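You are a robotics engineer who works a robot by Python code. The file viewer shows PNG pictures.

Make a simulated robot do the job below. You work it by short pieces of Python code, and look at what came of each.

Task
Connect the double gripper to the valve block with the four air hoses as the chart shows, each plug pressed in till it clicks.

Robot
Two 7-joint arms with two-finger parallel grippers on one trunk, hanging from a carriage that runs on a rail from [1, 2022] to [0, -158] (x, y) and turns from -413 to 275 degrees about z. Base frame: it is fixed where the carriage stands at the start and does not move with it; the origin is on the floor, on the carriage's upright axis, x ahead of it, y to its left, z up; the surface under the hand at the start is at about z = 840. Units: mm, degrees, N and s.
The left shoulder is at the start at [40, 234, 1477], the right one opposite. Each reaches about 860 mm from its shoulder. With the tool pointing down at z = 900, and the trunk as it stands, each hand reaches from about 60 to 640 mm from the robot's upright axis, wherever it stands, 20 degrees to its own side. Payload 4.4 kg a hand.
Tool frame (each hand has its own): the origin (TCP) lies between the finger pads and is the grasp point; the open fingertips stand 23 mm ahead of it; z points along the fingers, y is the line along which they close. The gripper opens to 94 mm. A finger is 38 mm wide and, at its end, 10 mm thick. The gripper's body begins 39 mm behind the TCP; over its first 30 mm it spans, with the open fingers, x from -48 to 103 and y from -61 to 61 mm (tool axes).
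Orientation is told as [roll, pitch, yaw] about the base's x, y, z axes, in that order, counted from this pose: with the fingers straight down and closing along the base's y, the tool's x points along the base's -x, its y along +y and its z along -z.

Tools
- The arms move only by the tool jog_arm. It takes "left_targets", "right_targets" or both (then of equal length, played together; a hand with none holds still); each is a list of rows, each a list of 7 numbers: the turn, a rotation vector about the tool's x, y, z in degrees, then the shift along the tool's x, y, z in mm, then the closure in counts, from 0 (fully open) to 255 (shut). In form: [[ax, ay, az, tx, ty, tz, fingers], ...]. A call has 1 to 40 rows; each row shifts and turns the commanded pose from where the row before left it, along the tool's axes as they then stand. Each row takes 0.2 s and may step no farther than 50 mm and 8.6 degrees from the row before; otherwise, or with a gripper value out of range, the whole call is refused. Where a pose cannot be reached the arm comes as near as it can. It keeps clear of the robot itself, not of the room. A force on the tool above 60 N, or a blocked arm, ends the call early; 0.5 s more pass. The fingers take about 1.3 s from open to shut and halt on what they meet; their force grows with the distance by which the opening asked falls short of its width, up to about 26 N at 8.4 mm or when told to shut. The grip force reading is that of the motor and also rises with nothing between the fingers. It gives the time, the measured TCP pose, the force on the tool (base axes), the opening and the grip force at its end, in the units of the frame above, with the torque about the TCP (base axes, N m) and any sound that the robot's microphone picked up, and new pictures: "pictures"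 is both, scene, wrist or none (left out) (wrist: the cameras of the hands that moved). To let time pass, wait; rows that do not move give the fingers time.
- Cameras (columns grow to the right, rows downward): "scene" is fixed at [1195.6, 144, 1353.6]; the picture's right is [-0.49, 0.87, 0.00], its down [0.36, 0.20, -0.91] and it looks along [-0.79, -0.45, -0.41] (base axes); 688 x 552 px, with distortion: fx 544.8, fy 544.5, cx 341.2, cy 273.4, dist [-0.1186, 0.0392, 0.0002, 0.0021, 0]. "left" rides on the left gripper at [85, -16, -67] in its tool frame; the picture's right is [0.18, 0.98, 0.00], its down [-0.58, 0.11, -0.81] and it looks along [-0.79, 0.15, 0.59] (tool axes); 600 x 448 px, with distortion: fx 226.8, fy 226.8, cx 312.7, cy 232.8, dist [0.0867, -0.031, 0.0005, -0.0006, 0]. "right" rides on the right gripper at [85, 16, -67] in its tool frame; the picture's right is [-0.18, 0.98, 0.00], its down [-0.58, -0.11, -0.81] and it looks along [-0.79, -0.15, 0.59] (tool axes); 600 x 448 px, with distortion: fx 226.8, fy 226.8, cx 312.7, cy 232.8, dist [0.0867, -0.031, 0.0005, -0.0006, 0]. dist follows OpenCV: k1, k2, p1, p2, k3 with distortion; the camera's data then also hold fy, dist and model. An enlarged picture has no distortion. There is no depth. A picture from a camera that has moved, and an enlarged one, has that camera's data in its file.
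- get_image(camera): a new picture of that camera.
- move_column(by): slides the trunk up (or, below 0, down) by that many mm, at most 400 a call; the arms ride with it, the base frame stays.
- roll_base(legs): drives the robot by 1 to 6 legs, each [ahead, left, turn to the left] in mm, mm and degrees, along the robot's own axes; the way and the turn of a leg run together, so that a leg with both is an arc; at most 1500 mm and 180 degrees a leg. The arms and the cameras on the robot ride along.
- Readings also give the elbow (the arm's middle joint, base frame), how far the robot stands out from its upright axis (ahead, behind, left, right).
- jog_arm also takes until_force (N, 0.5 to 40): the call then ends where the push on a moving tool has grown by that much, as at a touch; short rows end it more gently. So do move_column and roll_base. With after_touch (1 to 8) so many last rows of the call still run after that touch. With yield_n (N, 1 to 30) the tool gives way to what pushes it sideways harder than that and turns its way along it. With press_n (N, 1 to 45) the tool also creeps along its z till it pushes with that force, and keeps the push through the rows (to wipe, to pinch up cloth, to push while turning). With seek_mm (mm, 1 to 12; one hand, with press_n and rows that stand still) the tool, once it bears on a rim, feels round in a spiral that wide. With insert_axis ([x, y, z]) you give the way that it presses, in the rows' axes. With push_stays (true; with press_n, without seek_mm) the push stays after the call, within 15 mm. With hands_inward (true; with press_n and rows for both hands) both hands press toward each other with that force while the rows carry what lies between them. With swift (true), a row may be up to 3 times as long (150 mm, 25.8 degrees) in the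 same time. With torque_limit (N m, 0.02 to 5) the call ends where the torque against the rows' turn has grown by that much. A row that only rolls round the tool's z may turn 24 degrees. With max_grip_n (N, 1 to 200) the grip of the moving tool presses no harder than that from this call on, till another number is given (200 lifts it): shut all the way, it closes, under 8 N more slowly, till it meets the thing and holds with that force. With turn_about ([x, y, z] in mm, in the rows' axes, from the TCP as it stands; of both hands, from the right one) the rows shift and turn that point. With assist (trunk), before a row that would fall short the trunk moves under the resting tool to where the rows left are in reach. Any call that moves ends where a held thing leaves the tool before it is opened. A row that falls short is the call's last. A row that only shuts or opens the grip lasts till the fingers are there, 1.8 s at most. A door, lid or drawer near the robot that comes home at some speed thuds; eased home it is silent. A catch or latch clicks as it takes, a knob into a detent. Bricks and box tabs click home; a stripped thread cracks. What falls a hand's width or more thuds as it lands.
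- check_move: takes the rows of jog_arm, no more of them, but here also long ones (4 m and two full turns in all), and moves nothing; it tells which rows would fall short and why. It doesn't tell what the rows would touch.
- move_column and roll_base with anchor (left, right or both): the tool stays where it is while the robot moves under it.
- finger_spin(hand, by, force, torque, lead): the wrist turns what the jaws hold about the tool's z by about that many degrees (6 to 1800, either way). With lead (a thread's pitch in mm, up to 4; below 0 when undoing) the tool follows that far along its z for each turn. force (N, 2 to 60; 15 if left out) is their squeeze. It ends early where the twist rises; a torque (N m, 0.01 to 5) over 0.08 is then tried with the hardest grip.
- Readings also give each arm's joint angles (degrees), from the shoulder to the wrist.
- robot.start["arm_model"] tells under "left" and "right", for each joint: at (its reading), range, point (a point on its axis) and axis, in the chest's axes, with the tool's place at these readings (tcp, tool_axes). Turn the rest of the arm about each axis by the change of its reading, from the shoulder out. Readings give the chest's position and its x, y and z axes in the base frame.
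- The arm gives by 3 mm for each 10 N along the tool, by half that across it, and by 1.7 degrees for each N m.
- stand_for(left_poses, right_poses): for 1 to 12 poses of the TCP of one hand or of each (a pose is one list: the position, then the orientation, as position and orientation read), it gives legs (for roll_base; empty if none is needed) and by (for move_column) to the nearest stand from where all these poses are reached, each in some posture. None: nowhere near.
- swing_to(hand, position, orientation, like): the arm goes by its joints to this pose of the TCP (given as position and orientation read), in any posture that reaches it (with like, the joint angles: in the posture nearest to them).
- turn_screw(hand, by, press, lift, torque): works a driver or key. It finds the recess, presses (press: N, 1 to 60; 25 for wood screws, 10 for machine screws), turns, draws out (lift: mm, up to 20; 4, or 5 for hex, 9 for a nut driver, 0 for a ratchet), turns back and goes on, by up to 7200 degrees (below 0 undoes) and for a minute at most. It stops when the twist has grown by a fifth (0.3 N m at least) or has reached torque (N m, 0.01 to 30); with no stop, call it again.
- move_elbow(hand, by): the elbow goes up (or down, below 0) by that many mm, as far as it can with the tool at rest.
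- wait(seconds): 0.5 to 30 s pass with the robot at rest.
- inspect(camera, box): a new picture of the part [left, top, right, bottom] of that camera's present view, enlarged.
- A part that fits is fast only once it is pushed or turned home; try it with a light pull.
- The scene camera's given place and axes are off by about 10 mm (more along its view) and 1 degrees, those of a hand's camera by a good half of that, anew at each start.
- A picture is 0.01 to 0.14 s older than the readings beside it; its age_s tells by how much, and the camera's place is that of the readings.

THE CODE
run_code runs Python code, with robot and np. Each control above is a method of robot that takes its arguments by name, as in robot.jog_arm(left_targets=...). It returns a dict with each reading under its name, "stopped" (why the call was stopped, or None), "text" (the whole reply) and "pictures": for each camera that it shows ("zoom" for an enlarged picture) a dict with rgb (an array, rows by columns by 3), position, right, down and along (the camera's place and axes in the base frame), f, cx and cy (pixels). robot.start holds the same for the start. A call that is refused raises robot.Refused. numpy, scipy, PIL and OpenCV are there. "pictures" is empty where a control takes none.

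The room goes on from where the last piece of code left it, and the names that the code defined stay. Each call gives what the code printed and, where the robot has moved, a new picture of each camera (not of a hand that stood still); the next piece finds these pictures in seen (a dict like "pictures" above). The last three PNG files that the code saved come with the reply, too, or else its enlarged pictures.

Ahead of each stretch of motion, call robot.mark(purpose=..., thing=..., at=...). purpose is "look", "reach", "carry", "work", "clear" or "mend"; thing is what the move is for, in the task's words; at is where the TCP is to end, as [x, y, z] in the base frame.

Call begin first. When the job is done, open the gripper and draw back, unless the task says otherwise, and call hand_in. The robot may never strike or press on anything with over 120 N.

Request:
begin()

```text
The code runs in /workdir/runs/start0.
t: 0.0
left_position: [445.0, -59.3, 1163.7]
left_orientation: [0.1, 0.0, -0.1]
left_wrist_force: [-0.2, -0.1, -0.6]
left_moment: [-0.02, 0.0, 0.02]
left_width: 93.8
left_gripper_force: 0.0
left_joint angles: [63.8, 8.7, -83.1, 94.4, 64.3, -94.3, 83.1]
left_elbow: [375.8, 257.1, 1315.2]
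right_position: [280.8, -351.0, 1222.9]
right_orientation: [0.0, 0.0, 0.0]
right_wrist_force: [0.7, -0.4, 0.2]
right_moment: [0.01, 0.02, 0.0]
right_width: 93.9
right_gripper_force: 0.1
right_joint angles: [2.9, 80.6, -19.4, 143.5, -108.8, 88.0, -124.3]
right_elbow: [75.0, -602.1, 1407.5]
trunk travel left (down, up): [-614.0, 156.0]
robot x, y, heading: [3.5, -2.0, 0.0]
stands out: [493.0, 94.0, 319.0, 678.0]
chest position: [-0.3, -1.0, 1476.7]
chest axes: [[1.0, 0.0, 0.0], [0.0, 1.0, 0.0], [0.0, 0.0, 1.0]]
at 0 s; pictures: scene, right, left
```

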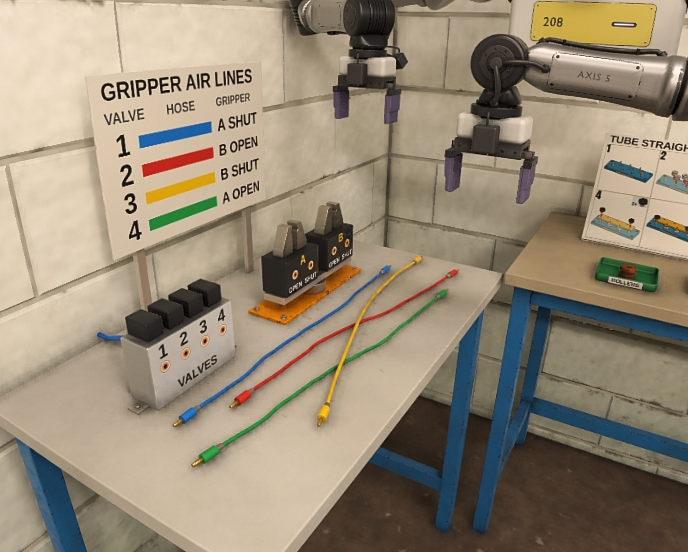

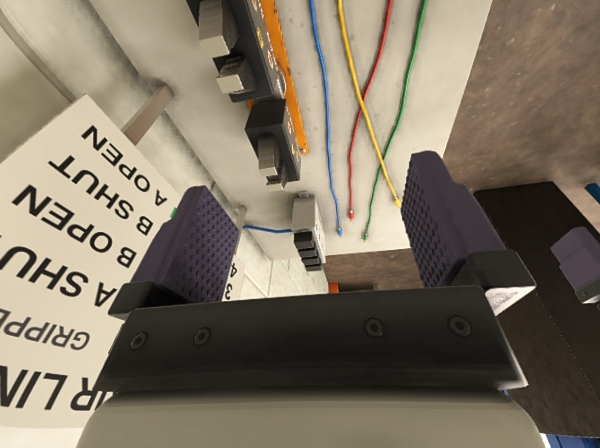

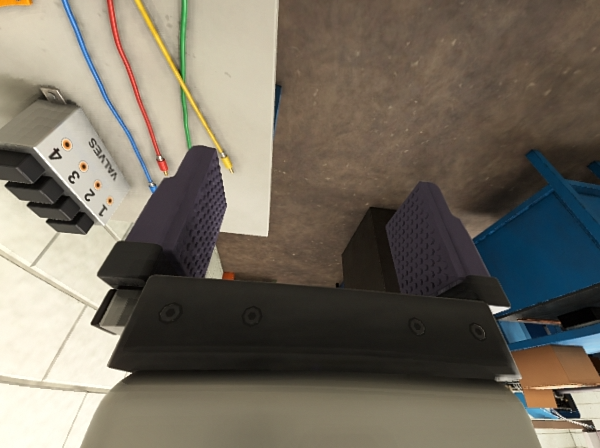

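```python
import numpy as np, cv2, json
from PIL import Image
print(robot.start.keys())
for k,v in robot.start.items():
    if k not in ('pictures','text'): print(k, v)
for k,p in robot.start['pictures'].items():
    print(k,{a:b for a,b in p.items() if a!='rgb'})
r=robot.inspect(camera='scene',box=[80,50,280,260]); Image.fromarray(r['pictures']['zoom']['rgb']).save('a.png')
r=robot.inspect(camera='scene',box=[110,260,260,420]); Image.fromarray(r['pictures']['zoom']['rgb']).save('b.png')
r=robot.inspect(camera='scene',box=[240,190,380,330]); Image.fromarray(r['pictures']['zoom']['rgb']).save('c.png')
print({a:b for a,b in r['pictures']['zoom'].items() if a!='rgb'}, r['pictures']['zoom']['rgb'].shape)
```

```text
dict_keys(['stopped', 'text', 't', 'left_position', 'left_orientation', 'left_wrist_force', 'left_moment', 'left_width', 'left_gripper_force', 'left_joint angles', 'left_elbow', 'right_position', 'right_orientation', 'right_wrist_force', 'right_moment', 'right_width', 'right_gripper_force', 'right_joint angles', 'right_elbow', 'trunk travel left (down, up)', 'robot x, y, heading', 'stands out', 'chest position', 'chest axes', 'pictures', 'arm_model'])
stopped None
t 0.0
left_position [445.0, -59.3, 1163.7]
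left_orientation [0.1, 0.0, -0.1]
left_wrist_force [-0.2, -0.1, -0.6]
left_moment [-0.02, 0.0, 0.02]
left_width 93.8
left_gripper_force 0.0
left_joint angles [63.8, 8.7, -83.1, 94.4, 64.3, -94.3, 83.1]
left_elbow [375.8, 257.1, 1315.2]
right_position [280.8, -351.0, 1222.9]
right_orientation [0.0, 0.0, 0.0]
right_wrist_force [0.7, -0.4, 0.2]
right_moment [0.01, 0.02, 0.0]
right_width 93.9
right_gripper_force 0.1
right_joint angles [2.9, 80.6, -19.4, 143.5, -108.8, 88.0, -124.3]
right_elbow [75.0, -602.1, 1407.5]
trunk travel left (down, up) [-614.0, 156.0]
robot x, y, heading [3.5, -2.0, 0.0]
stands out [493.0, 94.0, 319.0, 678.0]
chest position [-0.3, -1.0, 1476.7]
chest axes [[1.0, 0.0, 0.0], [0.0, 1.0, 0.0], [0.0, 0.0, 1.0]]
arm_model {'left': {'at': [63.76, 8.69, -83.09, 94.4, 64.29, -94.3, 83.15], 'range': [[-66.0, 170.0], [-23.0, 147.0], [-147.0, 147.0], [2.0, 144.0], [-164.0, 164.0], [-115.0, 115.0], [-172.0, 172.0]], 'point': [[40.0, 161.4, 0.0], [40.0, 234.4, 0.0], [139.6, 251.3, -49.1], [377.9, 260.2, -162.4], [418.4, 159.5, -168.1], [444.8, -59.7, -151.5], [444.8, -59.7, -206.5]], 'axis': [[0.0, -1.0, 0.0], [0.4421, 0.0, 0.897], [-0.8867, -0.1511, 0.437], [-0.4226, -0.1189, -0.8985], [-0.1192, 0.99, -0.075], [-0.9928, -0.1195, 0.0001], [0.0001, 0.0, 1.0]], 'slides': [False, False, False, False, False, False, False], 'tcp': [444.8, -59.7, -313.5], 'tool_axes': [[-1.0, -0.0002, 0.0001], [-0.0002, 1.0, 0.0], [-0.0001, 0.0, -1.0]]}, 'right': {'at': [2.87, 80.58, -19.41, 143.54, -108.82, 87.99, -124.28], 'range': [[-66.0, 170.0], [-23.0, 147.0], [-147.0, 147.0], [2.0, 144.0], [-164.0, 164.0], [-115.0, 115.0], [-172.0, 172.0]], 'point': [[40.0, -161.4, 0.0], [40.0, -234.3, 0.0], [40.9, -345.2, -18.4], [73.0, -602.1, -70.0], [155.9, -533.0, -83.7], [280.5, -350.3, -91.5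], [280.5, -350.3, -146.5]], 'axis': [[0.0, -1.0, 0.0], [-0.9987, 0.0, -0.05], [0.0082, -0.9865, -0.1635], [0.2854, -0.1544, 0.9459], [0.5629, 0.8258, -0.035], [-0.8263, 0.5632, 0.0001], [-0.0001, 0.0001, -1.0]], 'slides': [False, False, False, False, False, False, False], 'tcp': [280.5, -350.2, -253.5], 'tool_axes': [[-1.0, -0.0001, 0.0001], [-0.0001, 1.0, 0.0001], [-0.0001, 0.0001, -1.0]]}}
scene {'position': array([1195.6,  144. , 1353.6]), 'right': array([-0.4915,  0.8709,  0.    ]), 'down': array([ 0.3595,  0.2029, -0.9108]), 'along': array([-0.7932, -0.4476, -0.4128]), 'f': 544.8, 'cx': 341.2, 'cy': 273.4, 'fy': 544.5, 'dist': array([-0.1186,  0.0392,  0.0002,  0.0021,  0.    ]), 'model': 'radial', 'age_s': 0.056}
right {'position': array([ 196.5, -334.4, 1290.6]), 'right': array([1.851e-01, 9.827e-01, 2.000e-04]), 'down': array([ 0.581 , -0.1095,  0.8065]), 'along': array([ 0.7927, -0.1491, -0.5912]), 'f': 226.8, 'cx': 312.7, 'cy': 232.8, 'fy': 226.8, 'dist': array([ 0.0867, -0.031 ,  0.0005, -0.0006,  0.    ]), 'model': 'radial', 'age_s': 0.051}
left {'position': array([ 359.2,  -74.8, 1231. ]), 'right': array([-1.852e-01,  9.827e-01,  8.000e-04]), 'down': array([0.581 , 0.1089, 0.8066]), 'along': array([ 0.7926,  0.1499, -0.5912]), 'f': 226.8, 'cx': 312.7, 'cy': 232.8, 'fy': 226.8, 'dist': array([ 0.0867, -0.031 ,  0.0005, -0.0006,  0.    ]), 'model': 'radial', 'age_s': 0.042}
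{'position': array([1195.6,  144. , 1353.6]), 'right': array([-0.4915,  0.8709,  0.    ]), 'down': array([ 0.3595,  0.2029, -0.9108]), 'along': array([-0.7932, -0.4476, -0.4128]), 'f': 2115.0, 'cx': 466.5, 'cy': 326.5, 'age_s': 0.056} (548, 688, 3)
at 0 s; pictures: a.png, b.png, c.png
```

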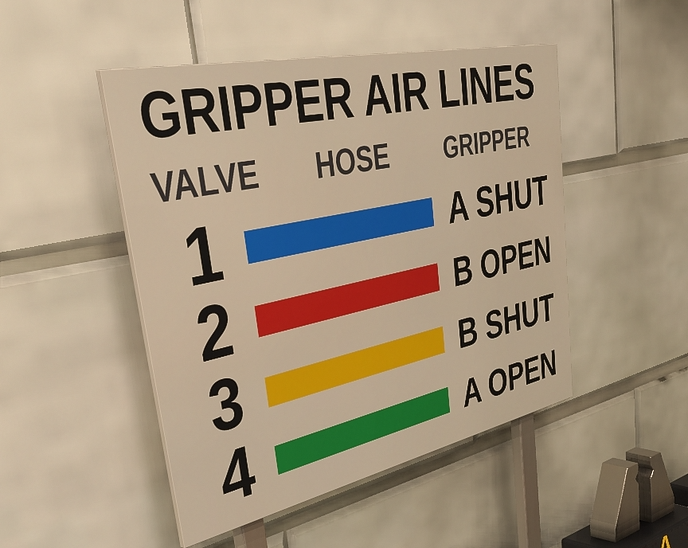

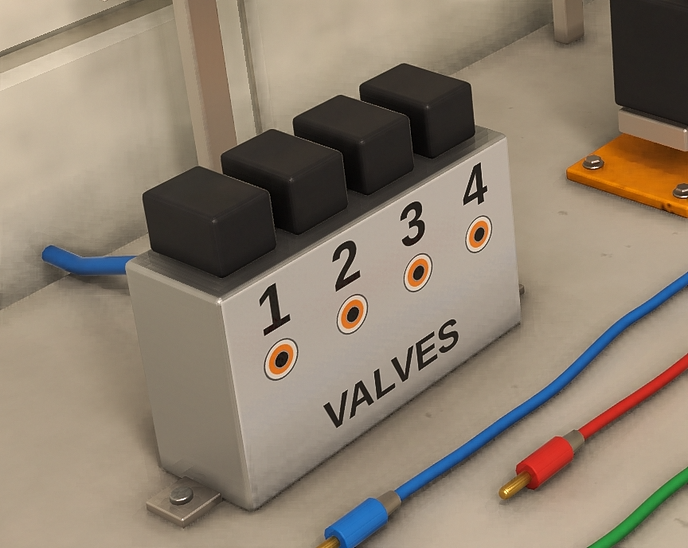

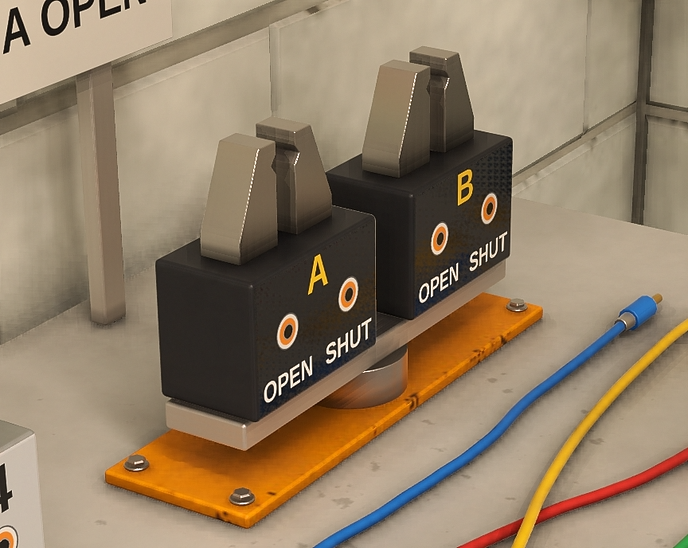

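```python
Z={}
def zoom(cam,box,name):
    r=robot.inspect(camera=cam,box=box); p=r['pictures']['zoom']; Image.fromarray(p['rgb']).save(name+'.png'); Z[name]=p; return p
zoom('scene',[160,370,340,480],'a')
zoom('scene',[365,240,475,310],'b')
zoom('left',[0,60,260,260],'c')
for k in 'abc': print({a:b for a,b in Z[k].items() if a!='rgb'}, Z[k]['rgb'].shape)
```

```text
{'position': array([1195.6,  144. , 1353.6]), 'right': array([-0.4915,  0.8709,  0.    ]), 'down': array([ 0.3595,  0.2029, -0.9108]), 'along': array([-0.7932, -0.4476, -0.4128]), 'f': 2015.6, 'cx': 692.4, 'cy': -299.9, 'age_s': 0.056} (548, 688, 3)
{'position': array([1195.6,  144. , 1353.6]), 'right': array([-0.4915,  0.8709,  0.    ]), 'down': array([ 0.3595,  0.2029, -0.9108]), 'along': array([-0.7932, -0.4476, -0.4128]), 'f': 3382.3, 'cx': -147.7, 'cy': 263.9, 'age_s': 0.056} (548, 688, 3)
{'position': array([ 359.2,  -74.8, 1231. ]), 'right': array([-1.852e-01,  9.827e-01,  8.000e-04]), 'down': array([0.581 , 0.1089, 0.8066]), 'along': array([ 0.7926,  0.1499, -0.5912]), 'f': 522.1, 'cx': 705.4, 'cy': 384.6, 'age_s': 0.042} (447, 600, 3)
at 0 s; pictures: a.png, b.png, c.png
```

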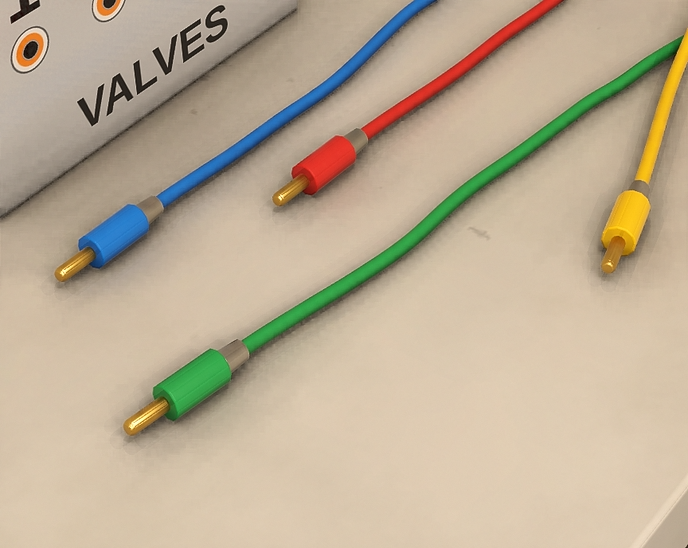

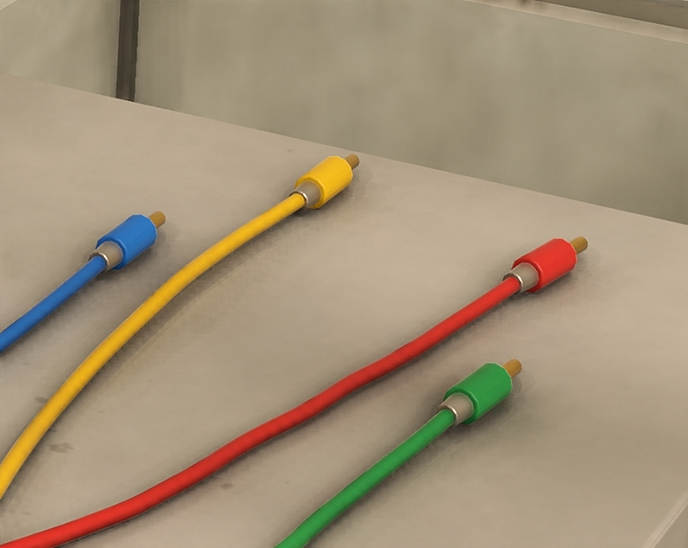

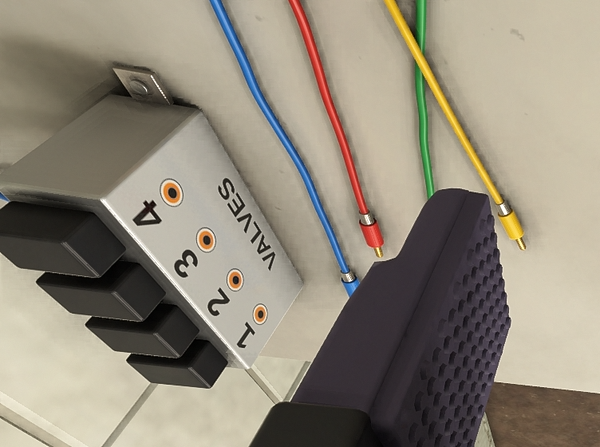

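```python
from scipy.spatial.transform import Rotation as Rot
np.set_printoptions(precision=1,suppress=True,linewidth=150)
def ray(p,uv):
    K=np.array([[p['f'],0,p['cx']],[0,p.get('fy',p['f']),p['cy']],[0,0,1.]])
    d=np.array(p.get('dist',np.zeros(5)),float)
    xy=cv2.undistortPointsIter(np.array([[uv]],float),K,d,None,None,(3,100,1e-9))[0,0]
    v=p['right']*xy[0]+p['down']*xy[1]+p['along']; return np.array(p['position'],float),v/np.linalg.norm(v)
def proj(p,X):
    X=np.atleast_2d(X)-p['position']; c=np.stack([X@p['right'],X@p['down'],X@p['along']],1)
    K=np.array([[p['f'],0,p['cx']],[0,p.get('fy',p['f']),p['cy']],[0,0,1.]])
    d=np.array(p.get('dist',np.zeros(5)),float)
    return cv2.projectPoints(c,np.zeros(3),np.zeros(3),K,d)[0][:,0]
def onz(p,uv,z):
    o,v=ray(p,uv); return o+v*(z-o[2])/v[2]
def tri(obs):
    A=np.zeros((3,3));b=np.zeros(3);R=[]
    for p,uv in obs:
        o,v=ray(p,uv);M=np.eye(3)-np.outer(v,v);A+=M;b+=M@o;R.append((o,M))
    X=np.linalg.solve(A,b);return X,[round(float(np.linalg.norm(M@(X-o))),1) for o,M in R]
S=robot.start['pictures']['scene'];L0=robot.start['pictures']['left'];R0=robot.start['pictures']['right']
a,b,c=Z['a'],Z['b'],Z['c']
for n,t,e in [('blue',(58,276),(160,203)),('red',(276,203),(366,133)),('green',(127,430),(246,347)),('yellow',(609,268),(641,182))]:
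    print(n,'near',onz(a,t,847),onz(a,e,847))
for n,t,e in [('blue',(163,216),(100,262)),('red',(585,241),(513,283)),('green',(518,365),(449,414)),('yellow',(356,159),(298,200))]:
    print(n,'far',onz(b,t,847),onz(b,e,847))
print('tri red',tri([(a,(276,203)),(c,(381,259))]))
print('tri yel',tri([(a,(609,268)),(c,(524,249))]))
pv=zoom('scene',[110,260,260,420],'v'); pg=zoom('scene',[240,190,380,330],'g')
for i,(u,w) in enumerate([((281,359),(260,314)),((352,314),(235,280)),((417,272),(206,240)),((479,234),(171,192))]):
    print('valve',i+1,tri([(pv,u),(c,w)]))
zoom('right',[170,0,370,250],'r'); zoom('right',[230,150,430,290],'r2')
for uv in [(0,398),(297,552),(503,274),(352,243),(0,428)]: print(uv,onz(S,uv,840))
```

```text
blue near [ 792.3 -355.6  847. ] [ 741.5 -352.3  847. ]
red near [ 719.1 -312.6  847. ] [ 665.7 -309.8  847. ]
green near [ 837.4 -277.9  847. ] [ 786.8 -269.4  847. ]
yellow near [ 687.4 -178.7  847. ] [ 637.5 -194.5  847. ]
blue far [ 127.1 -325.3  847. ] [ 176.5 -327.8  847. ]
red far [  71.7 -180.3  847. ] [ 120.2 -190.9  847. ]
green far [ 183.4 -167.   847. ] [ 229.9 -174.5  847. ]
yellow far [  39.5 -283.1  847. ] [  88.2 -287.1  847. ]
tri red (array([ 726.1, -306.8,  854.9]), [0.9, 0.9])
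tri yel (array([ 692.3, -177.2,  852.2]), [1.5, 1.5])
valve 1 (array([ 756. , -395.1,  912.5]), [0.6, 0.6])
valve 2 (array([ 715.1, -394.4,  912.9]), [0.0, 0.0])
valve 3 (array([ 674.1, -393.9,  913.2]), [0.4, 0.4])
valve 4 (array([ 632.6, -393.2,  913.3]), [1.2, 1.2])
(0, 398) [ 886.  -647.6  840. ]
(297, 552) [872.6 -93.9 840. ]
(503, 274) [ 28.9 -87.5 840. ]
(352, 243) [  27.7 -482.8  840. ]
(0, 428) [ 926.8 -578.   840. ]
at 0 s; pictures: g.png, r.png, r2.png
```

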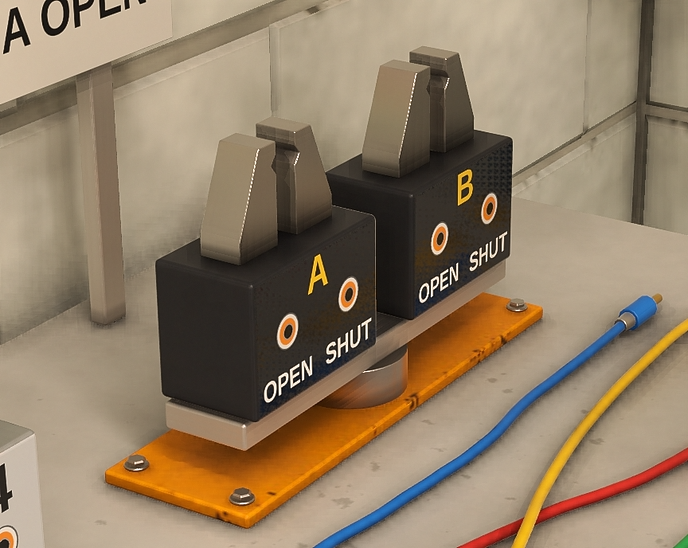

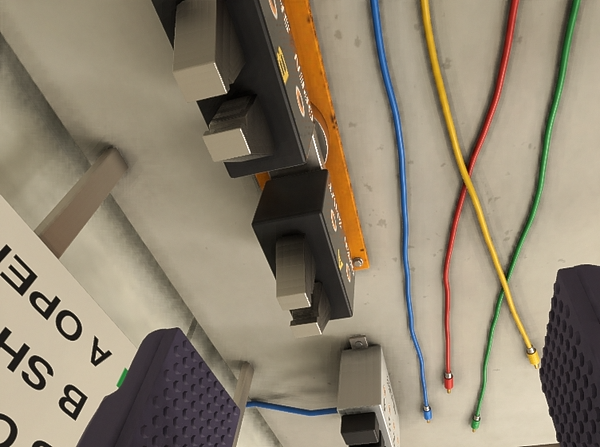

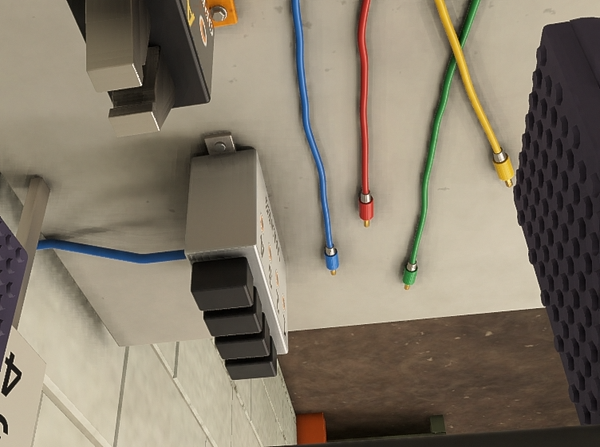

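```python
zoom('scene',[420,70,570,215],'hl'); zoom('scene',[300,0,440,135],'hr'); zoom('scene',[440,0,688,260],'tr')
```

```text
at 0 s; pictures: hl.png, hr.png, tr.png
```

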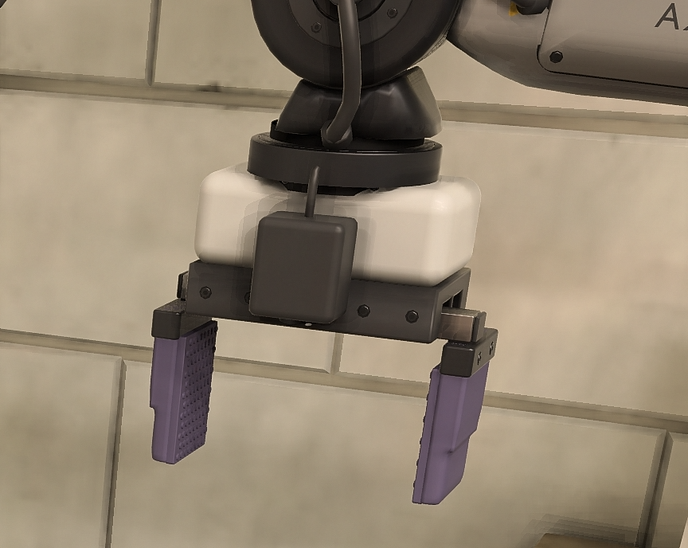

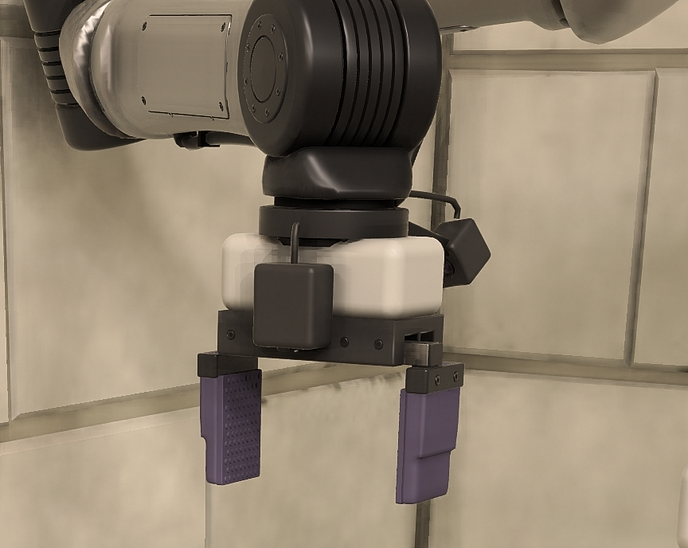

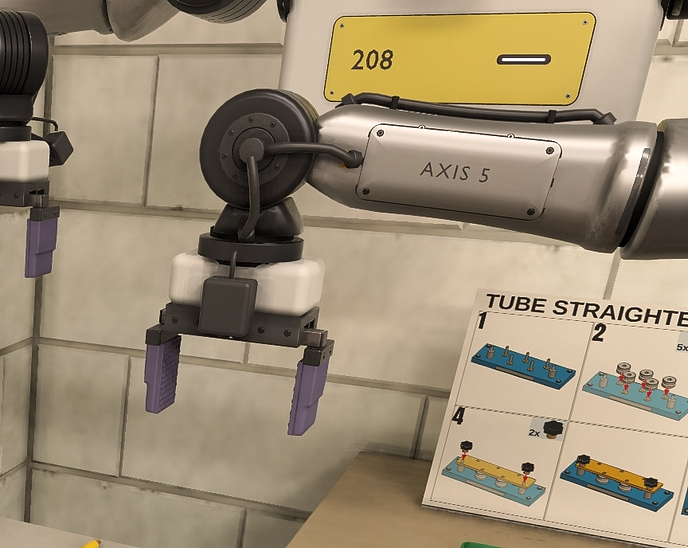

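```python
zoom('right',[215,0,315,75],'r3'); zoom('right',[235,90,335,175],'r4'); zoom('right',[285,180,375,250],'r5')
```

```text
at 0 s; pictures: r3.png, r4.png, r5.png
```

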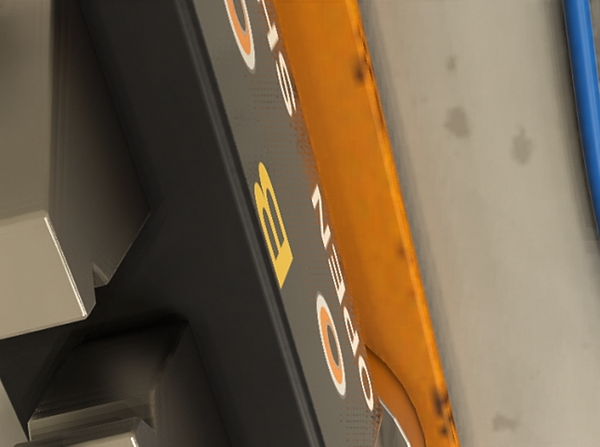

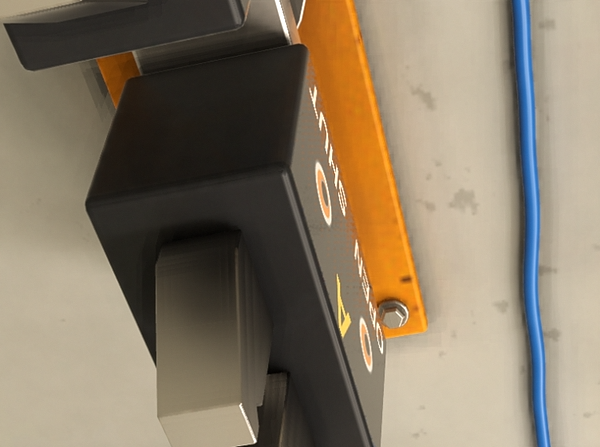

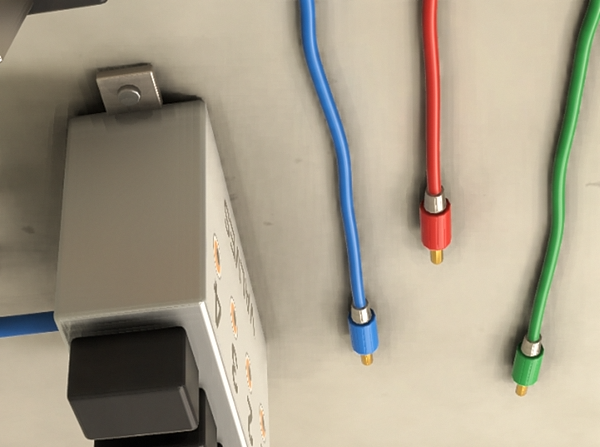

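```python
from scipy.optimize import least_squares
r3,r4,r5,r2=Z['r3'],Z['r4'],Z['r5'],Z['r2']
feat={
'v1':[('s',pv,(281,359)),('l',c,(260,314)),('r',r5,(263,420))],
'v2':[('s',pv,(352,314)),('l',c,(235,280)),('r',r5,(250,372))],
'v3':[('s',pv,(417,272)),('l',c,(206,240)),('r',r5,(234,317))],
'v4':[('s',pv,(479,234)),('l',c,(171,192)),('r',r5,(217,255))],
'AO':[('s',pg,(287,331)),('r',r4,(365,344))],
'AS':[('s',pg,(348,294)),('r',r4,(323,193))],
'BO':[('s',pg,(439,239)),('r',r3,(330,344))],
'BS':[('s',pg,(489,207)),('r',r3,(237,10))],
'red_tip':[('s',a,(276,203)),('l',c,(381,259)),('r',r5,(437,263))],
'yel_tip':[('s',a,(609,268)),('l',c,(524,249)),('r',r2,(511,185))],
'blue_tip':[('s',a,(58,276)),('r',r5,(368,364))],
'green_tip':[('s',a,(127,430)),('r',r5,(520,395))],
'blue_e':[('s',a,(160,203)),('r',r5,(359,308)),('l',c,(347,274))],
'red_e':[('s',a,(366,133)),('r',r5,(434,194)),('l',c,(366,215))],
'green_e':[('s',a,(246,347)),('r',r5,(533,339))],
'yel_e':[('s',a,(641,182)),('r',r2,(499,153)),('l',c,(503,206))],
'blk_top4':[('s',pv,(506,137)),('r',r5,(203,302)),('l',c,(97,197))],
'blk_top1':[('s',pv,(220,299)),('l',c,(246,369))],
'blk_bot1':[('s',pv,(253,510)),('l',c,(304,284))],
'blk_bot4':[('s',pv,(521,322)),('l',c,(200,108)),('r',r5,(204,99))],
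'screw':[('s',pg,(242,494)),('r',r4,(393,315))],
'jawA':[('s',pg,(302,127)),('r',r4,(242,404))],
}
def pert(p,dp):
    q=dict(p);R=Rot.from_rotvec(np.radians(dp[3:6])).as_matrix()
    q['position']=p['position']+dp[:3]
    for k in('right','down','along'): q[k]=R@p[k]
    return q
names=list(feat)
X0=np.array([tri([(p,uv) for _,p,uv in feat[n]])[0] for n in names])
for n in names: print(n,tri([(p,uv) for _,p,uv in feat[n]]))
def res(x):
    dp=dict(zip('slr',x[:18].reshape(3,6)));X=x[18:].reshape(-1,3);r=[]
    for n,P in zip(names,X):
        for k,p,uv in feat[n]:
            sc=p['f']/(545 if k=='s' else 227)
            r+=list((proj(pert(p,dp[k]),P)[0]-uv)/sc/0.4)
    r+=list(dp['s'][:3]/8)+list(dp['s'][3:]/0.7)
    for k in 'lr': r+=list(dp[k][:3]/3.5)+list(dp[k][3:]/0.4)
    return np.array(r)
sol=least_squares(res,np.r_[np.zeros(18),X0.ravel()],loss='soft_l1')
print(sol.x[:18].reshape(3,6).round(2),sol.cost)
F=dict(zip(names,sol.x[18:].reshape(-1,3)))
for n in names: print(n,F[n])
dS=sol.x[:6]
```

```text
v1 (array([ 758.5, -399.2,  915.2]), [5.0, 5.5, 10.2])
v2 (array([ 717.8, -398.8,  915.6]), [5.8, 5.1, 10.6])
v3 (array([ 676.8, -398.8,  915.5]), [6.3, 4.8, 10.8])
v4 (array([ 635.3, -398.5,  915.3]), [7.2, 4.1, 11.0])
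AO (array([ 432. , -398.1,  934.2]), [11.1, 11.1])
AS (array([ 379.3, -397.5,  933.6]), [11.6, 11.6])
BO (array([ 291.1, -397. ,  931.8]), [12.5, 12.5])
BS (array([ 238.6, -396.2,  932.1]), [13.1, 13.1])
red_tip (array([ 729.5, -310.7,  857.4]), [6.5, 4.5, 10.6])
yel_tip (array([ 696.6, -179.5,  855.3]), [5.8, 4.7, 9.3])
blue_tip (array([ 803.5, -351. ,  861.8]), [7.7, 7.7])
green_tip (array([ 847.9, -274.9,  861.4]), [7.6, 7.6])
blue_e (array([ 753.4, -348.2,  859.3]), [6.8, 12.1, 5.6])
red_e (array([ 679.1, -308. ,  858.9]), [7.8, 11.9, 4.4])
green_e (array([ 798.6, -267.5,  861.1]), [8.3, 8.3])
yel_e (array([ 650.9, -193.3,  857.5]), [6.0, 9.9, 4.6])
blk_top4 (array([ 609.9, -399.8,  957.5]), [8.7, 11.3, 2.8])
blk_top1 (array([ 779.7, -396.9,  955.2]), [0.4, 0.4])
blk_bot1 (array([ 781.2, -396.9,  848.8]), [1.2, 1.2])
blk_bot4 (array([ 610.7, -399.5,  851.2]), [7.2, 4.2, 11.0])
screw (array([ 471.1, -400. ,  862. ]), [10.1, 10.1])
jawA (array([ 384.3, -416.4, 1021.4]), [10.6, 10.6])
[[ 0.5 -0.   3.2  0.4  0.3  1.2]
 [ 1.8 -1.9 -0.7 -0.4 -0.4 -0.1]
 [-2.   1.9  0.1  0.2  0.5  0.1]] 16.266598323047713
v1 [ 764.3 -403.8  912.6]
v2 [ 723.2 -403.6  912.9]
v3 [ 682.  -403.7  912.9]
v4 [ 640.2 -403.7  912.7]
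AO [ 434.7 -405.   931. ]
AS [ 381.3 -405.   930.9]
BO [ 292.1 -405.5  930.1]
BS [ 239.2 -405.3  931.3]
red_tip [ 732.6 -314.1  855.5]
yel_tip [ 696.8 -183.3  855. ]
blue_tip [ 806.9 -353.3  856.2]
green_tip [ 849.4 -276.2  856.2]
blue_e [ 757.2 -351.2  857. ]
red_e [ 681.8 -310.9  857.7]
green_e [ 799.3 -269.1  856.4]
yel_e [ 651.1 -197.   858.2]
blk_top4 [ 614.6 -405.5  955.6]
blk_top1 [ 788.3 -405.6  955.5]
blk_bot1 [ 789.3 -405.1  848.8]
blk_bot4 [ 614.6 -405.3  848.1]
screw [ 473.  -406.4  858.2]
jawA [ 388.9 -424.5 1018. ]
at 0 s; pictures: none, as the robot has not moved
```

```python
def onplane(p,uv,ax,val):
    o,v=ray(p,uv); return o+v*(val-o[ax])/v[ax]
V=pert(pv,dS);G=pert(pg,dS);Sc=pert(S,dS)
for uv in [(224,277),(276,247),(150,250),(301,234),(347,207),(432,157),(475,133)]: print('sol bottom',onz(V,uv,955.5))
P=onz(V,(224,277),955.5); print('sol top',onplane(V,(219,223),1,P[1]))
print('G top front corners',[onplane(G,uv,1,-405.3) for uv in [(252,287),(376,213),(414,193),(512,136),(257,421),(378,340)]])
zt=onplane(G,(252,287),1,-405.3)[2]
print('jaw base',[onz(G,uv,zt) for uv in [(243,265),(277,247),(201,256),(330,217),(400,177),(430,161),(474,143)]])
HL=pert(Z['hl'],dS);HR=pert(Z['hr'],dS)
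tl=np.array(robot.start['left_position']);trr=np.array(robot.start['right_position'])
print('L fingertips on y planes',[onplane(HL,uv,1,tl[1]+y)-tl for uv,y in [((166,464),-47),((203,444),-47),((414,502),47)]])
print('R fingertips',[onplane(HR,uv,1,trr[1]+y)-trr for uv,y in [((221,484),-47),((259,477),-47),((397,501),47)]])
for nm,H,t,pts in [('L',HL,tl,[(189,262),(436,288),(433,343),(186,312)]),('R',HR,trr,[(219,311),(391,319),(391,366),(218,354)])]:
    print(nm,'rail',[onplane(H,uv,0,t[0]+19)-t for uv in pts])
for nm,H,t,pts in [('L',HL,tl,[(257,216),(342,222),(334,320),(250,311)]),('R',HR,trr,[(254,264),(315,266),(315,349),(254,345)])]:
    print(nm,'box',[onplane(H,uv,0,t[0]+48)-t for uv in pts])
print('R cam',[onplane(HR,uv,1,trr[1]+30)-trr for uv in [(466,286),(491,252),(470,219),(440,283)]])
A=pert(a,dS)
print('green',[onz(A,uv,856) for uv in [(125,431),(170,403),(218,365),(246,347)]])
zoom('scene',[185,435,230,475],'p1');zoom('scene',[165,398,210,433],'p2');zoom('scene',[150,345,200,385],'p3')
# walls
print('chart',[onplane(Sc,uv,1,-560) for uv in [(86,76),(262,60),(116,258)]], 'post',onz(G,(108,320),848),onz(Sc,(5,397),848))
print('corner',onplane(Sc,(390,150),1,-700),onplane(Sc,(390,150),1,-800))
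print('table',[onz(Sc,uv,848) for uv in [(0,398),(297,552),(503,274),(352,243),(0,428),(100,355)]])
print('table2',[onz(Sc,uv,848) for uv in [(505,275),(551,212),(688,310)]])
```

```text
sol bottom [ 775.9 -417.4  955.5]
sol bottom [ 747.4 -417.7  955.5]
sol bottom [ 777.2 -461.5  955.5]
sol bottom [ 734.  -416.9  955.5]
sol bottom [ 706.4 -417.4  955.5]
sol bottom [ 651.  -418.6  955.5]
sol bottom [ 621.7 -418.3  955.5]
sol top [ 774.  -417.4  980.5]
G top front corners [array([ 460.9, -405.3,  963.6]), array([ 353.8, -405.3,  965.5]), array([ 317.3, -405.3,  964.6]), array([ 213.4, -405.3,  965.4]), array([ 460.8, -405.3,  893.1]), array([ 353.1, -405.3,  894.1])]
jaw base [array([ 441.4, -424.7,  963.6]), array([ 414.1, -424.2,  963.6]), array([ 443. , -448.7,  963.6]), array([ 366.9, -424.7,  963.6]), array([ 298.6, -425.8,  963.6]), array([ 268.7, -425.3,  963.6]), array([ 230.6, -419.9,  963.6])]
L fingertips on y planes [array([ 23.9, -47. , -18.6]), array([-19.7, -47. , -20.5]), array([ 10.5,  47. , -22.3])]
R fingertips [array([  8.8, -47. , -20.9]), array([-28.7, -47. , -22. ]), array([  3.6,  47. , -21.7])]
L rail [array([ 19. , -47. ,  59.2]), array([19. , 45.5, 59.1]), array([19. , 47.2, 39.6]), array([ 19. , -46.3,  40.3])]
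R rail [array([ 19. , -42.6,  59.9]), array([19. , 47.9, 60.4]), array([19. , 48.8, 40.3]), array([ 19. , -43. ,  40.6])]
L box [array([ 48. , -13.7,  82.9]), array([48. , 16.7, 83.5]), array([48. , 18.2, 49.6]), array([ 48. , -12.5,  49.4])]
R box [array([48. , -7. , 82.8]), array([48., 24., 83.]), array([48. , 25. , 48.4]), array([48. , -6.5, 48.5])]
R cam [array([-98.9,  30. ,  68. ]), array([-126.9,   30. ,   82.8]), array([-99.6,  30. ,  98.9]), array([-68.6,  30. ,  70.8])]
green [array([ 849.9, -276.5,  856. ]), array([ 832.7, -272.8,  856. ]), array([ 810.8, -271.4,  856. ]), array([ 799. , -269.2,  856. ])]
chart [array([ 708.6, -560. , 1304.7]), array([ 312. , -560. , 1306.4]), array([ 705.4, -560. , 1027.4])] post [ 328.7 -609.6  848. ] [ 900.1 -632.8  848. ]
corner [-576.9 -700.   961.2] [-787.  -800.   914.3]
table [array([ 906. , -637.1,  848. ]), array([878.7, -95.1, 848. ]), array([  33.6, -108.8,  848. ]), array([  47.1, -500. ,  848. ]), array([ 944.5, -568.2,  848. ]), array([ 739.5, -606.4,  848. ])]
table2 [array([  36.7, -103.3,  848. ]), array([-519.1, -107. ,  848. ]), array([  6.6, 278.3, 848. ])]
at 0 s; pictures: p1.png, p2.png, p3.png
```

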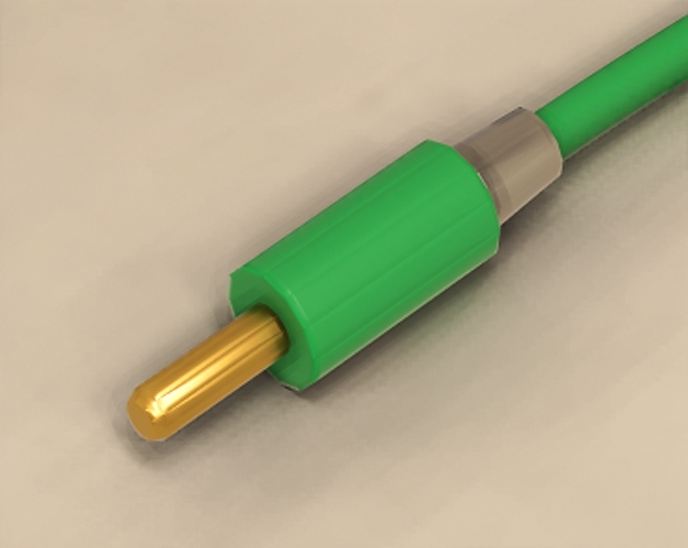

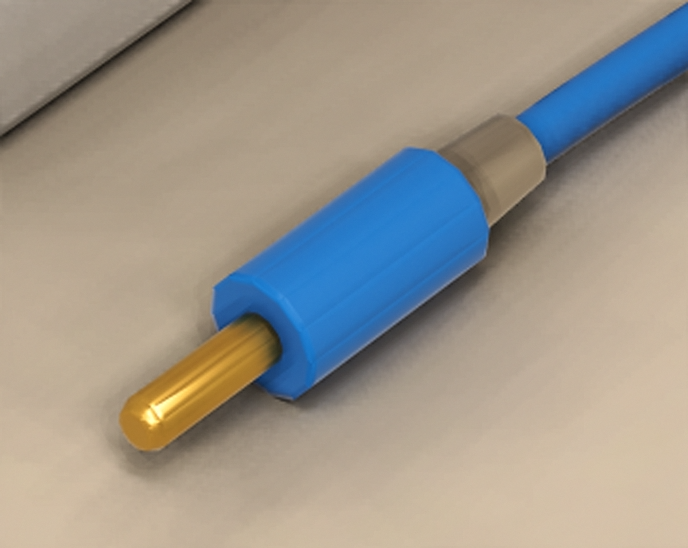

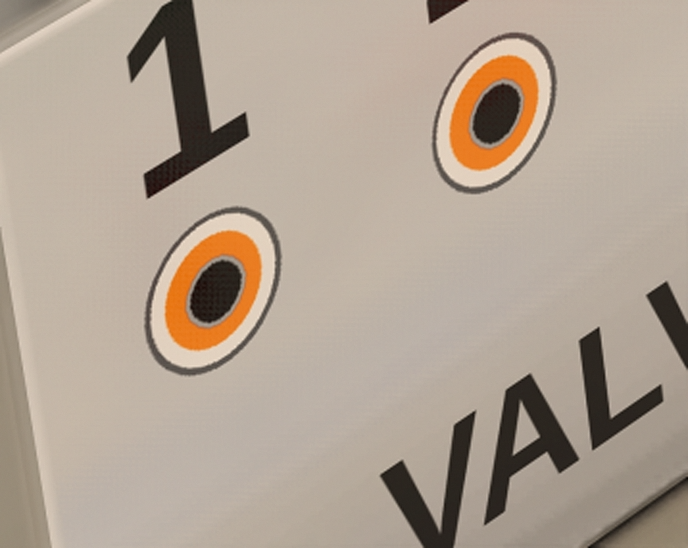

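```python
P1=pert(Z['p1'],dS);P2=pert(Z['p2'],dS);P3=pert(Z['p3'],dS)
for P,pts in [(P1,[(147,420),(266,332),(462,200),(540,140)]),(P2,[(140,428),(252,340),(448,205),(525,143)])]:
    X=np.array([onz(P,u,856) for u in pts]);print(X,np.linalg.norm(np.diff(X,axis=0),axis=1))
    dist=(X[1]-P['position'])@P['along'];print('mm/px',dist/P['f'],'collar',np.hypot(303-231,390-274)*dist/P['f'],'stem',58*dist/P['f'],'ferr',75*dist/P['f'],'hose',48*dist/P['f'])
print([onplane(P3,u,1,-404) for u in [(216,291),(218,261),(214,322),(217,208),(210,375)]])
AM=robot.start['arm_model']
def Rz(a): return Rot.from_euler('z',a,degrees=True).as_matrix()
def fk(side,q):
    m=AM[side];R=np.eye(3);t=np.zeros(3);pts=[];axs=[]
    for i in range(7):
        p=np.array(m['point'][i]);ax=np.array(m['axis'][i]);ax=ax/np.linalg.norm(ax)
        pts.append(R@p+t);axs.append(R@ax)
        Ri=Rot.from_rotvec(ax*np.radians(q[i]-m['at'][i])).as_matrix()
        t=t+R@(p-Ri@p);R=R@Ri
    return R@np.array(m['tcp'])+t,R@np.array(m['tool_axes']).T,np.array(pts),np.array(axs)
Rref=np.diag([-1.,1,-1])
def ori2R(o): return Rot.from_euler('xyz',o,degrees=True).as_matrix()@Rref
def R2ori(R): return Rot.from_matrix(R@Rref).as_euler('xyz',degrees=True)
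def toolR(az,th=5,roll=0):
    # plug stem points to azimuth az; fingers lean forward by th
    d=np.array([np.cos(np.radians(az)),np.sin(np.radians(az)),0]);dn=np.array([0,0,-1.]);t=np.radians(th)
    z=d*np.sin(t)+dn*np.cos(t);x=-d*np.cos(t)+dn*np.sin(t);R=np.stack([x,np.cross(z,x),z],1)
    return Rot.from_rotvec(d*np.radians(roll)).as_matrix()@R
def ik(side,pos,R,stand,q0):
    y,h,zc=stand;C=Rz(h);o=np.array([0,y,zc]);p=C.T@(pos-o);Rc=C.T@R
    rg=np.array(AM[side]['range']);mid=rg.mean(1);hw=(rg[:,1]-rg[:,0])/2
    def f(q):
        t,Rt,_,_=fk(side,q)
        return np.r_[t-p,Rot.from_matrix(Rt@Rc.T).as_rotvec()*300,((q-mid)/hw)**3*0.5,(q-q0)*0.002]
    s=least_squares(f,np.clip(q0,rg[:,0]+1,rg[:,1]-1),bounds=(rg[:,0],rg[:,1]))
    pts=fk(side,s.x)[2]@C.T+o
    return s.x,np.linalg.norm(s.fun[:6]),pts
poses={'bluN':([757,-352,873],0),'v1':([764,-373,929],-90),'v4':([640,-373,929],-90),'grnN':([802,-270,873],10),'yelN':([655,-195,873],17),
'AO':([435,-373,947],-90),'BS':([239,-373,947],-90),'bluF':([195,-343,873],180),'redF':([140,-208,873],168),'yelF':([108,-305,873],175),'grnF':([246,-188,873],171)}
q0=np.array(AM['left']['at'])
for stand in [(-158,-30,1330),(-158,-45,1330),(-158,-60,1330),(-158,-60,1400),(-80,-60,1300)]:
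    print(stand)
    for n,(p,az) in poses.items():
        q,e,pts=ik('left',np.array(p,float),toolR(az),stand,q0);print('  ',n,round(e,1),q.round(0),'elbow',pts[3].round(0))
```

```text
[[ 848.8 -275.8  856. ]
 [ 834.3 -274.3  856. ]
 [ 810.7 -270.5  856. ]
 [ 800.2 -269.6  856. ]] [14.6 23.9 10.6]
mm/px 0.098257873036736 collar 13.414988751371732 stem 5.698956636130688 ferr 7.3693404777552 hose 4.716377905763328
[[ 806.4 -353.1  856. ]
 [ 791.9 -353.4  856. ]
 [ 767.7 -351.9  856. ]
 [ 756.8 -352.2  856. ]] [14.5 24.3 10.9]
mm/px 0.09561519233144478 collar 13.054187821743481 stem 5.5456811552237975 ferr 7.171139424858358 hose 4.589529231909349
[array([ 764. , -404. ,  912.5]), array([ 763.2, -404. ,  915.9]), array([ 764.9, -404. ,  909. ]), array([ 762.3, -404. ,  922.2]), array([ 766.4, -404. ,  903. ])]
(-158, -30, 1330)
   bluN 52.5 [ 65.   2. -73.  10.  66. -60.  40.] elbow [ 443. -160. 1181.]
   v1 52.4 [ 70.   3. -74.  10.  76. -66. -54.] elbow [ 453. -164. 1209.]
   v4 0.0 [ 65.  14. -80.  48.  71. -72. -27.] elbow [ 475.  -90. 1177.]
   grnN 53.6 [ 65.   9. -70.  10.  66. -61.  42.] elbow [ 465. -121. 1181.]
   yelN 0.0 [ 54.  36. -77.  69.  61. -71.  82.] elbow [ 479.   61. 1149.]
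   AO 0.0 [ 65.  22. -93.  94.  65. -75.  15.] elbow [ 488.  -44. 1177.]
   BS 0.0 [  63.    9. -103.  111.   56.  -81.   47.] elbow [ 453. -116. 1155.]
   bluF 0.0 [  52.    9. -105.  105.   52.  -80.  -46.] elbow [ 418.  -98. 1095.]
   redF 0.0 [  45.   19. -113.  126.   37.  -86.  -46.] elbow [ 414.  -16. 1064.]
   yelF 0.0 [  47.    4. -110.  112.   45.  -85.  -39.] elbow [ 381. -109. 1064.]
   grnF 0.0 [  47.   34. -105.  125.   43.  -80.  -60.] elbow [ 448.   69. 1103.]
(-158, -45, 1330)
   bluN 2.9 [ 63.  17. -67.  10.  68. -63.  38.] elbow [ 486. -197. 1172.]
   v1 1.8 [ 67.  18. -62.  10.  70. -69. -55.] elbow [ 498. -201. 1202.]
   v4 0.0 [ 61.  39. -79.  70.  72. -70. -14.] elbow [ 537.  -63. 1183.]
   grnN 6.3 [ 62.  24. -67.  10.  71. -62.  40.] elbow [ 508. -154. 1173.]
   yelN 0.0 [ 44.  57. -72.  83.  62. -67.  91.] elbow [ 523.   72. 1173.]
   AO 0.0 [ 61.  40. -90. 106.  61. -75.  24.] elbow [ 538.  -58. 1183.]
   BS 0.0 [  63.   22. -103.  120.   52.  -81.   58.] elbow [ 496. -164. 1159.]
   bluF 0.0 [  51.   20. -104.  114.   48.  -78.  -34.] elbow [ 462. -146. 1099.]
   redF 0.0 [  40.   27. -111.  130.   31.  -87.  -35.] elbow [ 447.  -68. 1056.]
   yelF 0.0 [  47.   12. -110.  118.   42.  -84.  -26.] elbow [ 418. -172. 1069.]
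   grnF 0.0 [  38.   46. -100.  132.   35.  -79.  -51.] elbow [ 489.   33. 1103.]
(-158, -60, 1330)
   bluN 0.0 [ 49.  51. -67.  51.  71. -64.  60.] elbow [ 560. -117. 1169.]
   v1 0.0 [ 54.  53. -67.  52.  80. -68. -34.] elbow [ 571. -116. 1195.]
   v4 0.0 [ 51.  62. -73.  85.  74. -66.  -6.] elbow [ 578.  -60. 1208.]
   grnN 0.0 [ 45.  56. -62.  47.  75. -63.  59.] elbow [ 565.  -79. 1175.]
   yelN 0.0 [ 29.  77. -68.  93.  67. -54. 100.] elbow [ 565.   47. 1236.]
   AO 0.0 [ 53.  59. -84. 118.  58. -72.  32.] elbow [ 575.  -77. 1198.]
   BS 0.0 [  58.   36. -100.  129.   47.  -83.   68.] elbow [ 527. -211. 1155.]
   bluF 0.0 [  47.   32. -101.  122.   43.  -78.  -24.] elbow [ 494. -196. 1099.]
   redF 0.0 [  31.   35. -107.  134.   23.  -88.  -26.] elbow [ 468. -120. 1048.]
   yelF 0.0 [  45.   21. -109.  124.   37.  -84.  -15.] elbow [ 439. -235. 1067.]
   grnF 0.0 [ 25.  56. -94. 137.  25. -77. -41.] elbow [ 525.  -16. 1114.]
(-158, -60, 1400)
   bluN 0.0 [ 46.  39. -60.  29.  69. -58.  48.] elbow [ 525. -171. 1198.]
   v1 0.0 [ 50.  44. -61.  36.  77. -64. -43.] elbow [ 545. -156. 1225.]
   v4 0.0 [ 44.  56. -71.  76.  71. -60. -10.] elbow [ 562.  -78. 1238.]
   grnN 0.0 [ 45.  41. -54.  18.  73. -57.  42.] elbow [ 531. -159. 1202.]
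   yelN 0.0 [ 22.  68. -64.  82.  64. -50.  97.] elbow [ 553.   28. 1253.]
   AO 0.0 [ 44.  55. -82. 109.  52. -67.  29.] elbow [ 557.  -80. 1228.]
   BS 0.0 [ 46.  35. -95. 120.  38. -80.  60.] elbow [ 504. -177. 1172.]
   bluF 0.0 [ 37.  31. -97. 110.  37. -73. -32.] elbow [ 468. -167. 1130.]
   redF 0.0 [  22.   35. -100.  122.   18.  -80.  -35.] elbow [ 446.  -78. 1098.]
   yelF 0.0 [  33.   23. -103.  112.   30.  -79.  -25.] elbow [ 418. -183. 1097.]
   grnF 0.0 [ 20.  52. -93. 124.  22. -69. -44.] elbow [ 504.  -13. 1159.]
(-80, -60, 1300)
   bluN 0.0 [ 58.  40. -68.  38.  70. -68.  57.] elbow [ 544. -118. 1147.]
   v1 0.0 [ 63.  41. -68.  37.  78. -72. -37.] elbow [ 554. -122. 1175.]
   v4 0.0 [ 60.  52. -76.  76.  75. -71.  -7.] elbow [ 575.  -51. 1180.]
   grnN 0.0 [ 54.  47. -65.  38.  73. -68.  59.] elbow [ 561.  -69. 1151.]
   yelN 0.0 [ 39.  70. -69.  91.  67. -65. 102.] elbow [ 573.   82. 1187.]
   AO 0.0 [ 63.  50. -87. 109.  65. -75.  31.] elbow [ 572.  -71. 1181.]
   BS 0.0 [ 67.  29. -99. 119.  58. -81.  64.] elbow [ 515. -192. 1164.]
   bluF 0.0 [  57.   26. -100.  114.   54.  -77.  -26.] elbow [ 485. -181. 1103.]
   redF 0.0 [  49.   27. -110.  131.   39.  -85.  -20.] elbow [ 473. -147. 1063.]
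   yelF 0.0 [  55.   16. -106.  117.   50.  -80.  -17.] elbow [ 434. -220. 1082.]
   grnF 0.0 [ 43.  48. -99. 135.  39. -80. -37.] elbow [ 537.  -27. 1095.]
at 0 s; pictures: none, as the robot has not moved
```

```python
zoom('right',[0,0,260,200],'w1'); zoom('left',[0,180,200,448],'w2'); zoom('scene',[0,0,420,420],'w3')
```

```text
at 0 s; pictures: w1.png, w2.png, w3.png
```

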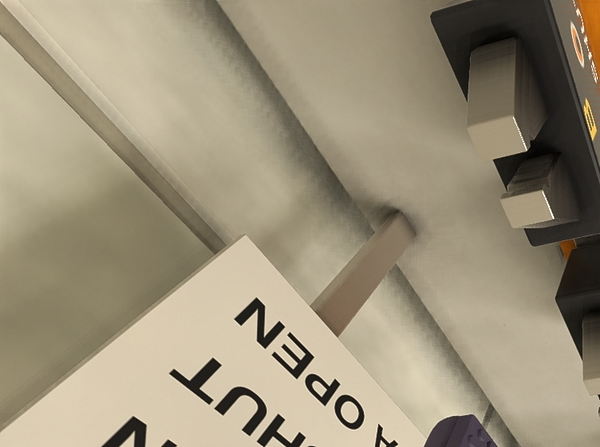

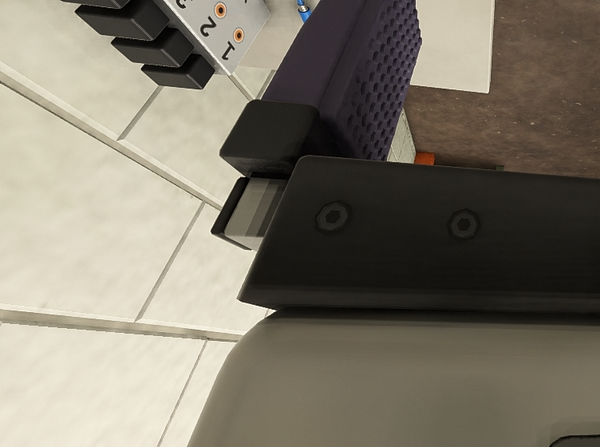

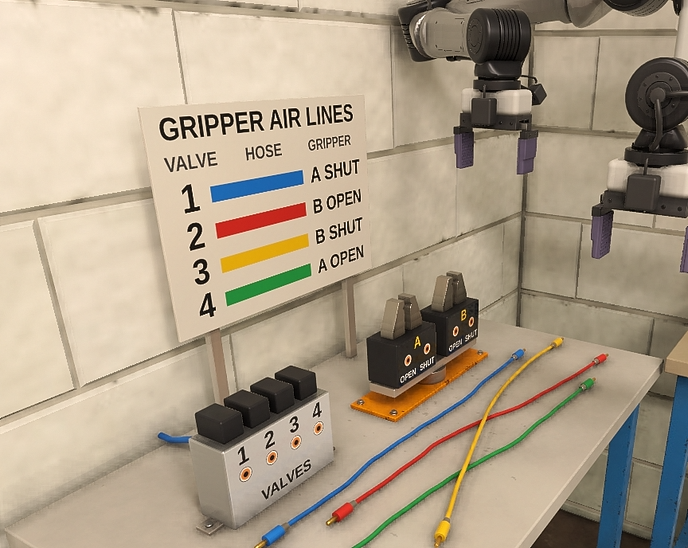

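```python
dL=sol.x[6:12];dR=sol.x[12:18]
W1=pert(Z['w1'],dR);W2=pert(Z['w2'],dL);W3=pert(Z['w3'],dS)
for y in (-680,-720,-760,-800,-840):
    print(y,'R',[onplane(W1,u,1,y)[2].round() for u in [(10,32),(215,240)]],'L',[onplane(W2,u,1,y)[2].round() for u in [(0,75),(215,205),(0,318),(235,337)]],'S',[onplane(W3,u,1,y)[2].round() for u in [(0,427),(150,368),(500,222),(0,220),(130,192),(440,138)]],'corner',onplane(W3,(524,200),1,y).round())
print(robot.stand_for(left_poses=[list(p)+list(R2ori(toolR(az))) for p,az in poses.values()])['text'])
```

```text
-680 R [np.float64(952.0), np.float64(947.0)] L [np.float64(954.0), np.float64(954.0), np.float64(1188.0), np.float64(1182.0)] S [np.float64(952.0), np.float64(948.0), np.float64(955.0), np.float64(1187.0), np.float64(1194.0), np.float64(1197.0)] corner [-533. -680.  991.]
-720 R [np.float64(913.0), np.float64(908.0)] L [np.float64(935.0), np.float64(935.0), np.float64(1186.0), np.float64(1179.0)] S [np.float64(932.0), np.float64(929.0), np.float64(936.0), np.float64(1179.0), np.float64(1186.0), np.float64(1189.0)] corner [-617. -720.  973.]
-760 R [np.float64(874.0), np.float64(868.0)] L [np.float64(917.0), np.float64(917.0), np.float64(1183.0), np.float64(1176.0)] S [np.float64(912.0), np.float64(909.0), np.float64(916.0), np.float64(1171.0), np.float64(1178.0), np.float64(1181.0)] corner [-701. -760.  955.]
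-800 R [np.float64(835.0), np.float64(829.0)] L [np.float64(899.0), np.float64(899.0), np.float64(1180.0), np.float64(1172.0)] S [np.float64(893.0), np.float64(889.0), np.float64(897.0), np.float64(1163.0), np.float64(1170.0), np.float64(1173.0)] corner [-785. -800.  938.]
-840 R [np.float64(796.0), np.float64(789.0)] L [np.float64(880.0), np.float64(880.0), np.float64(1177.0), np.float64(1169.0)] S [np.float64(873.0), np.float64(869.0), np.float64(877.0), np.float64(1154.0), np.float64(1162.0), np.float64(1166.0)] corner [-869. -840.  920.]
legs: [[0.0, 0.0, -90.0]]
by: -200.0
at 0 s; pictures: scene
```

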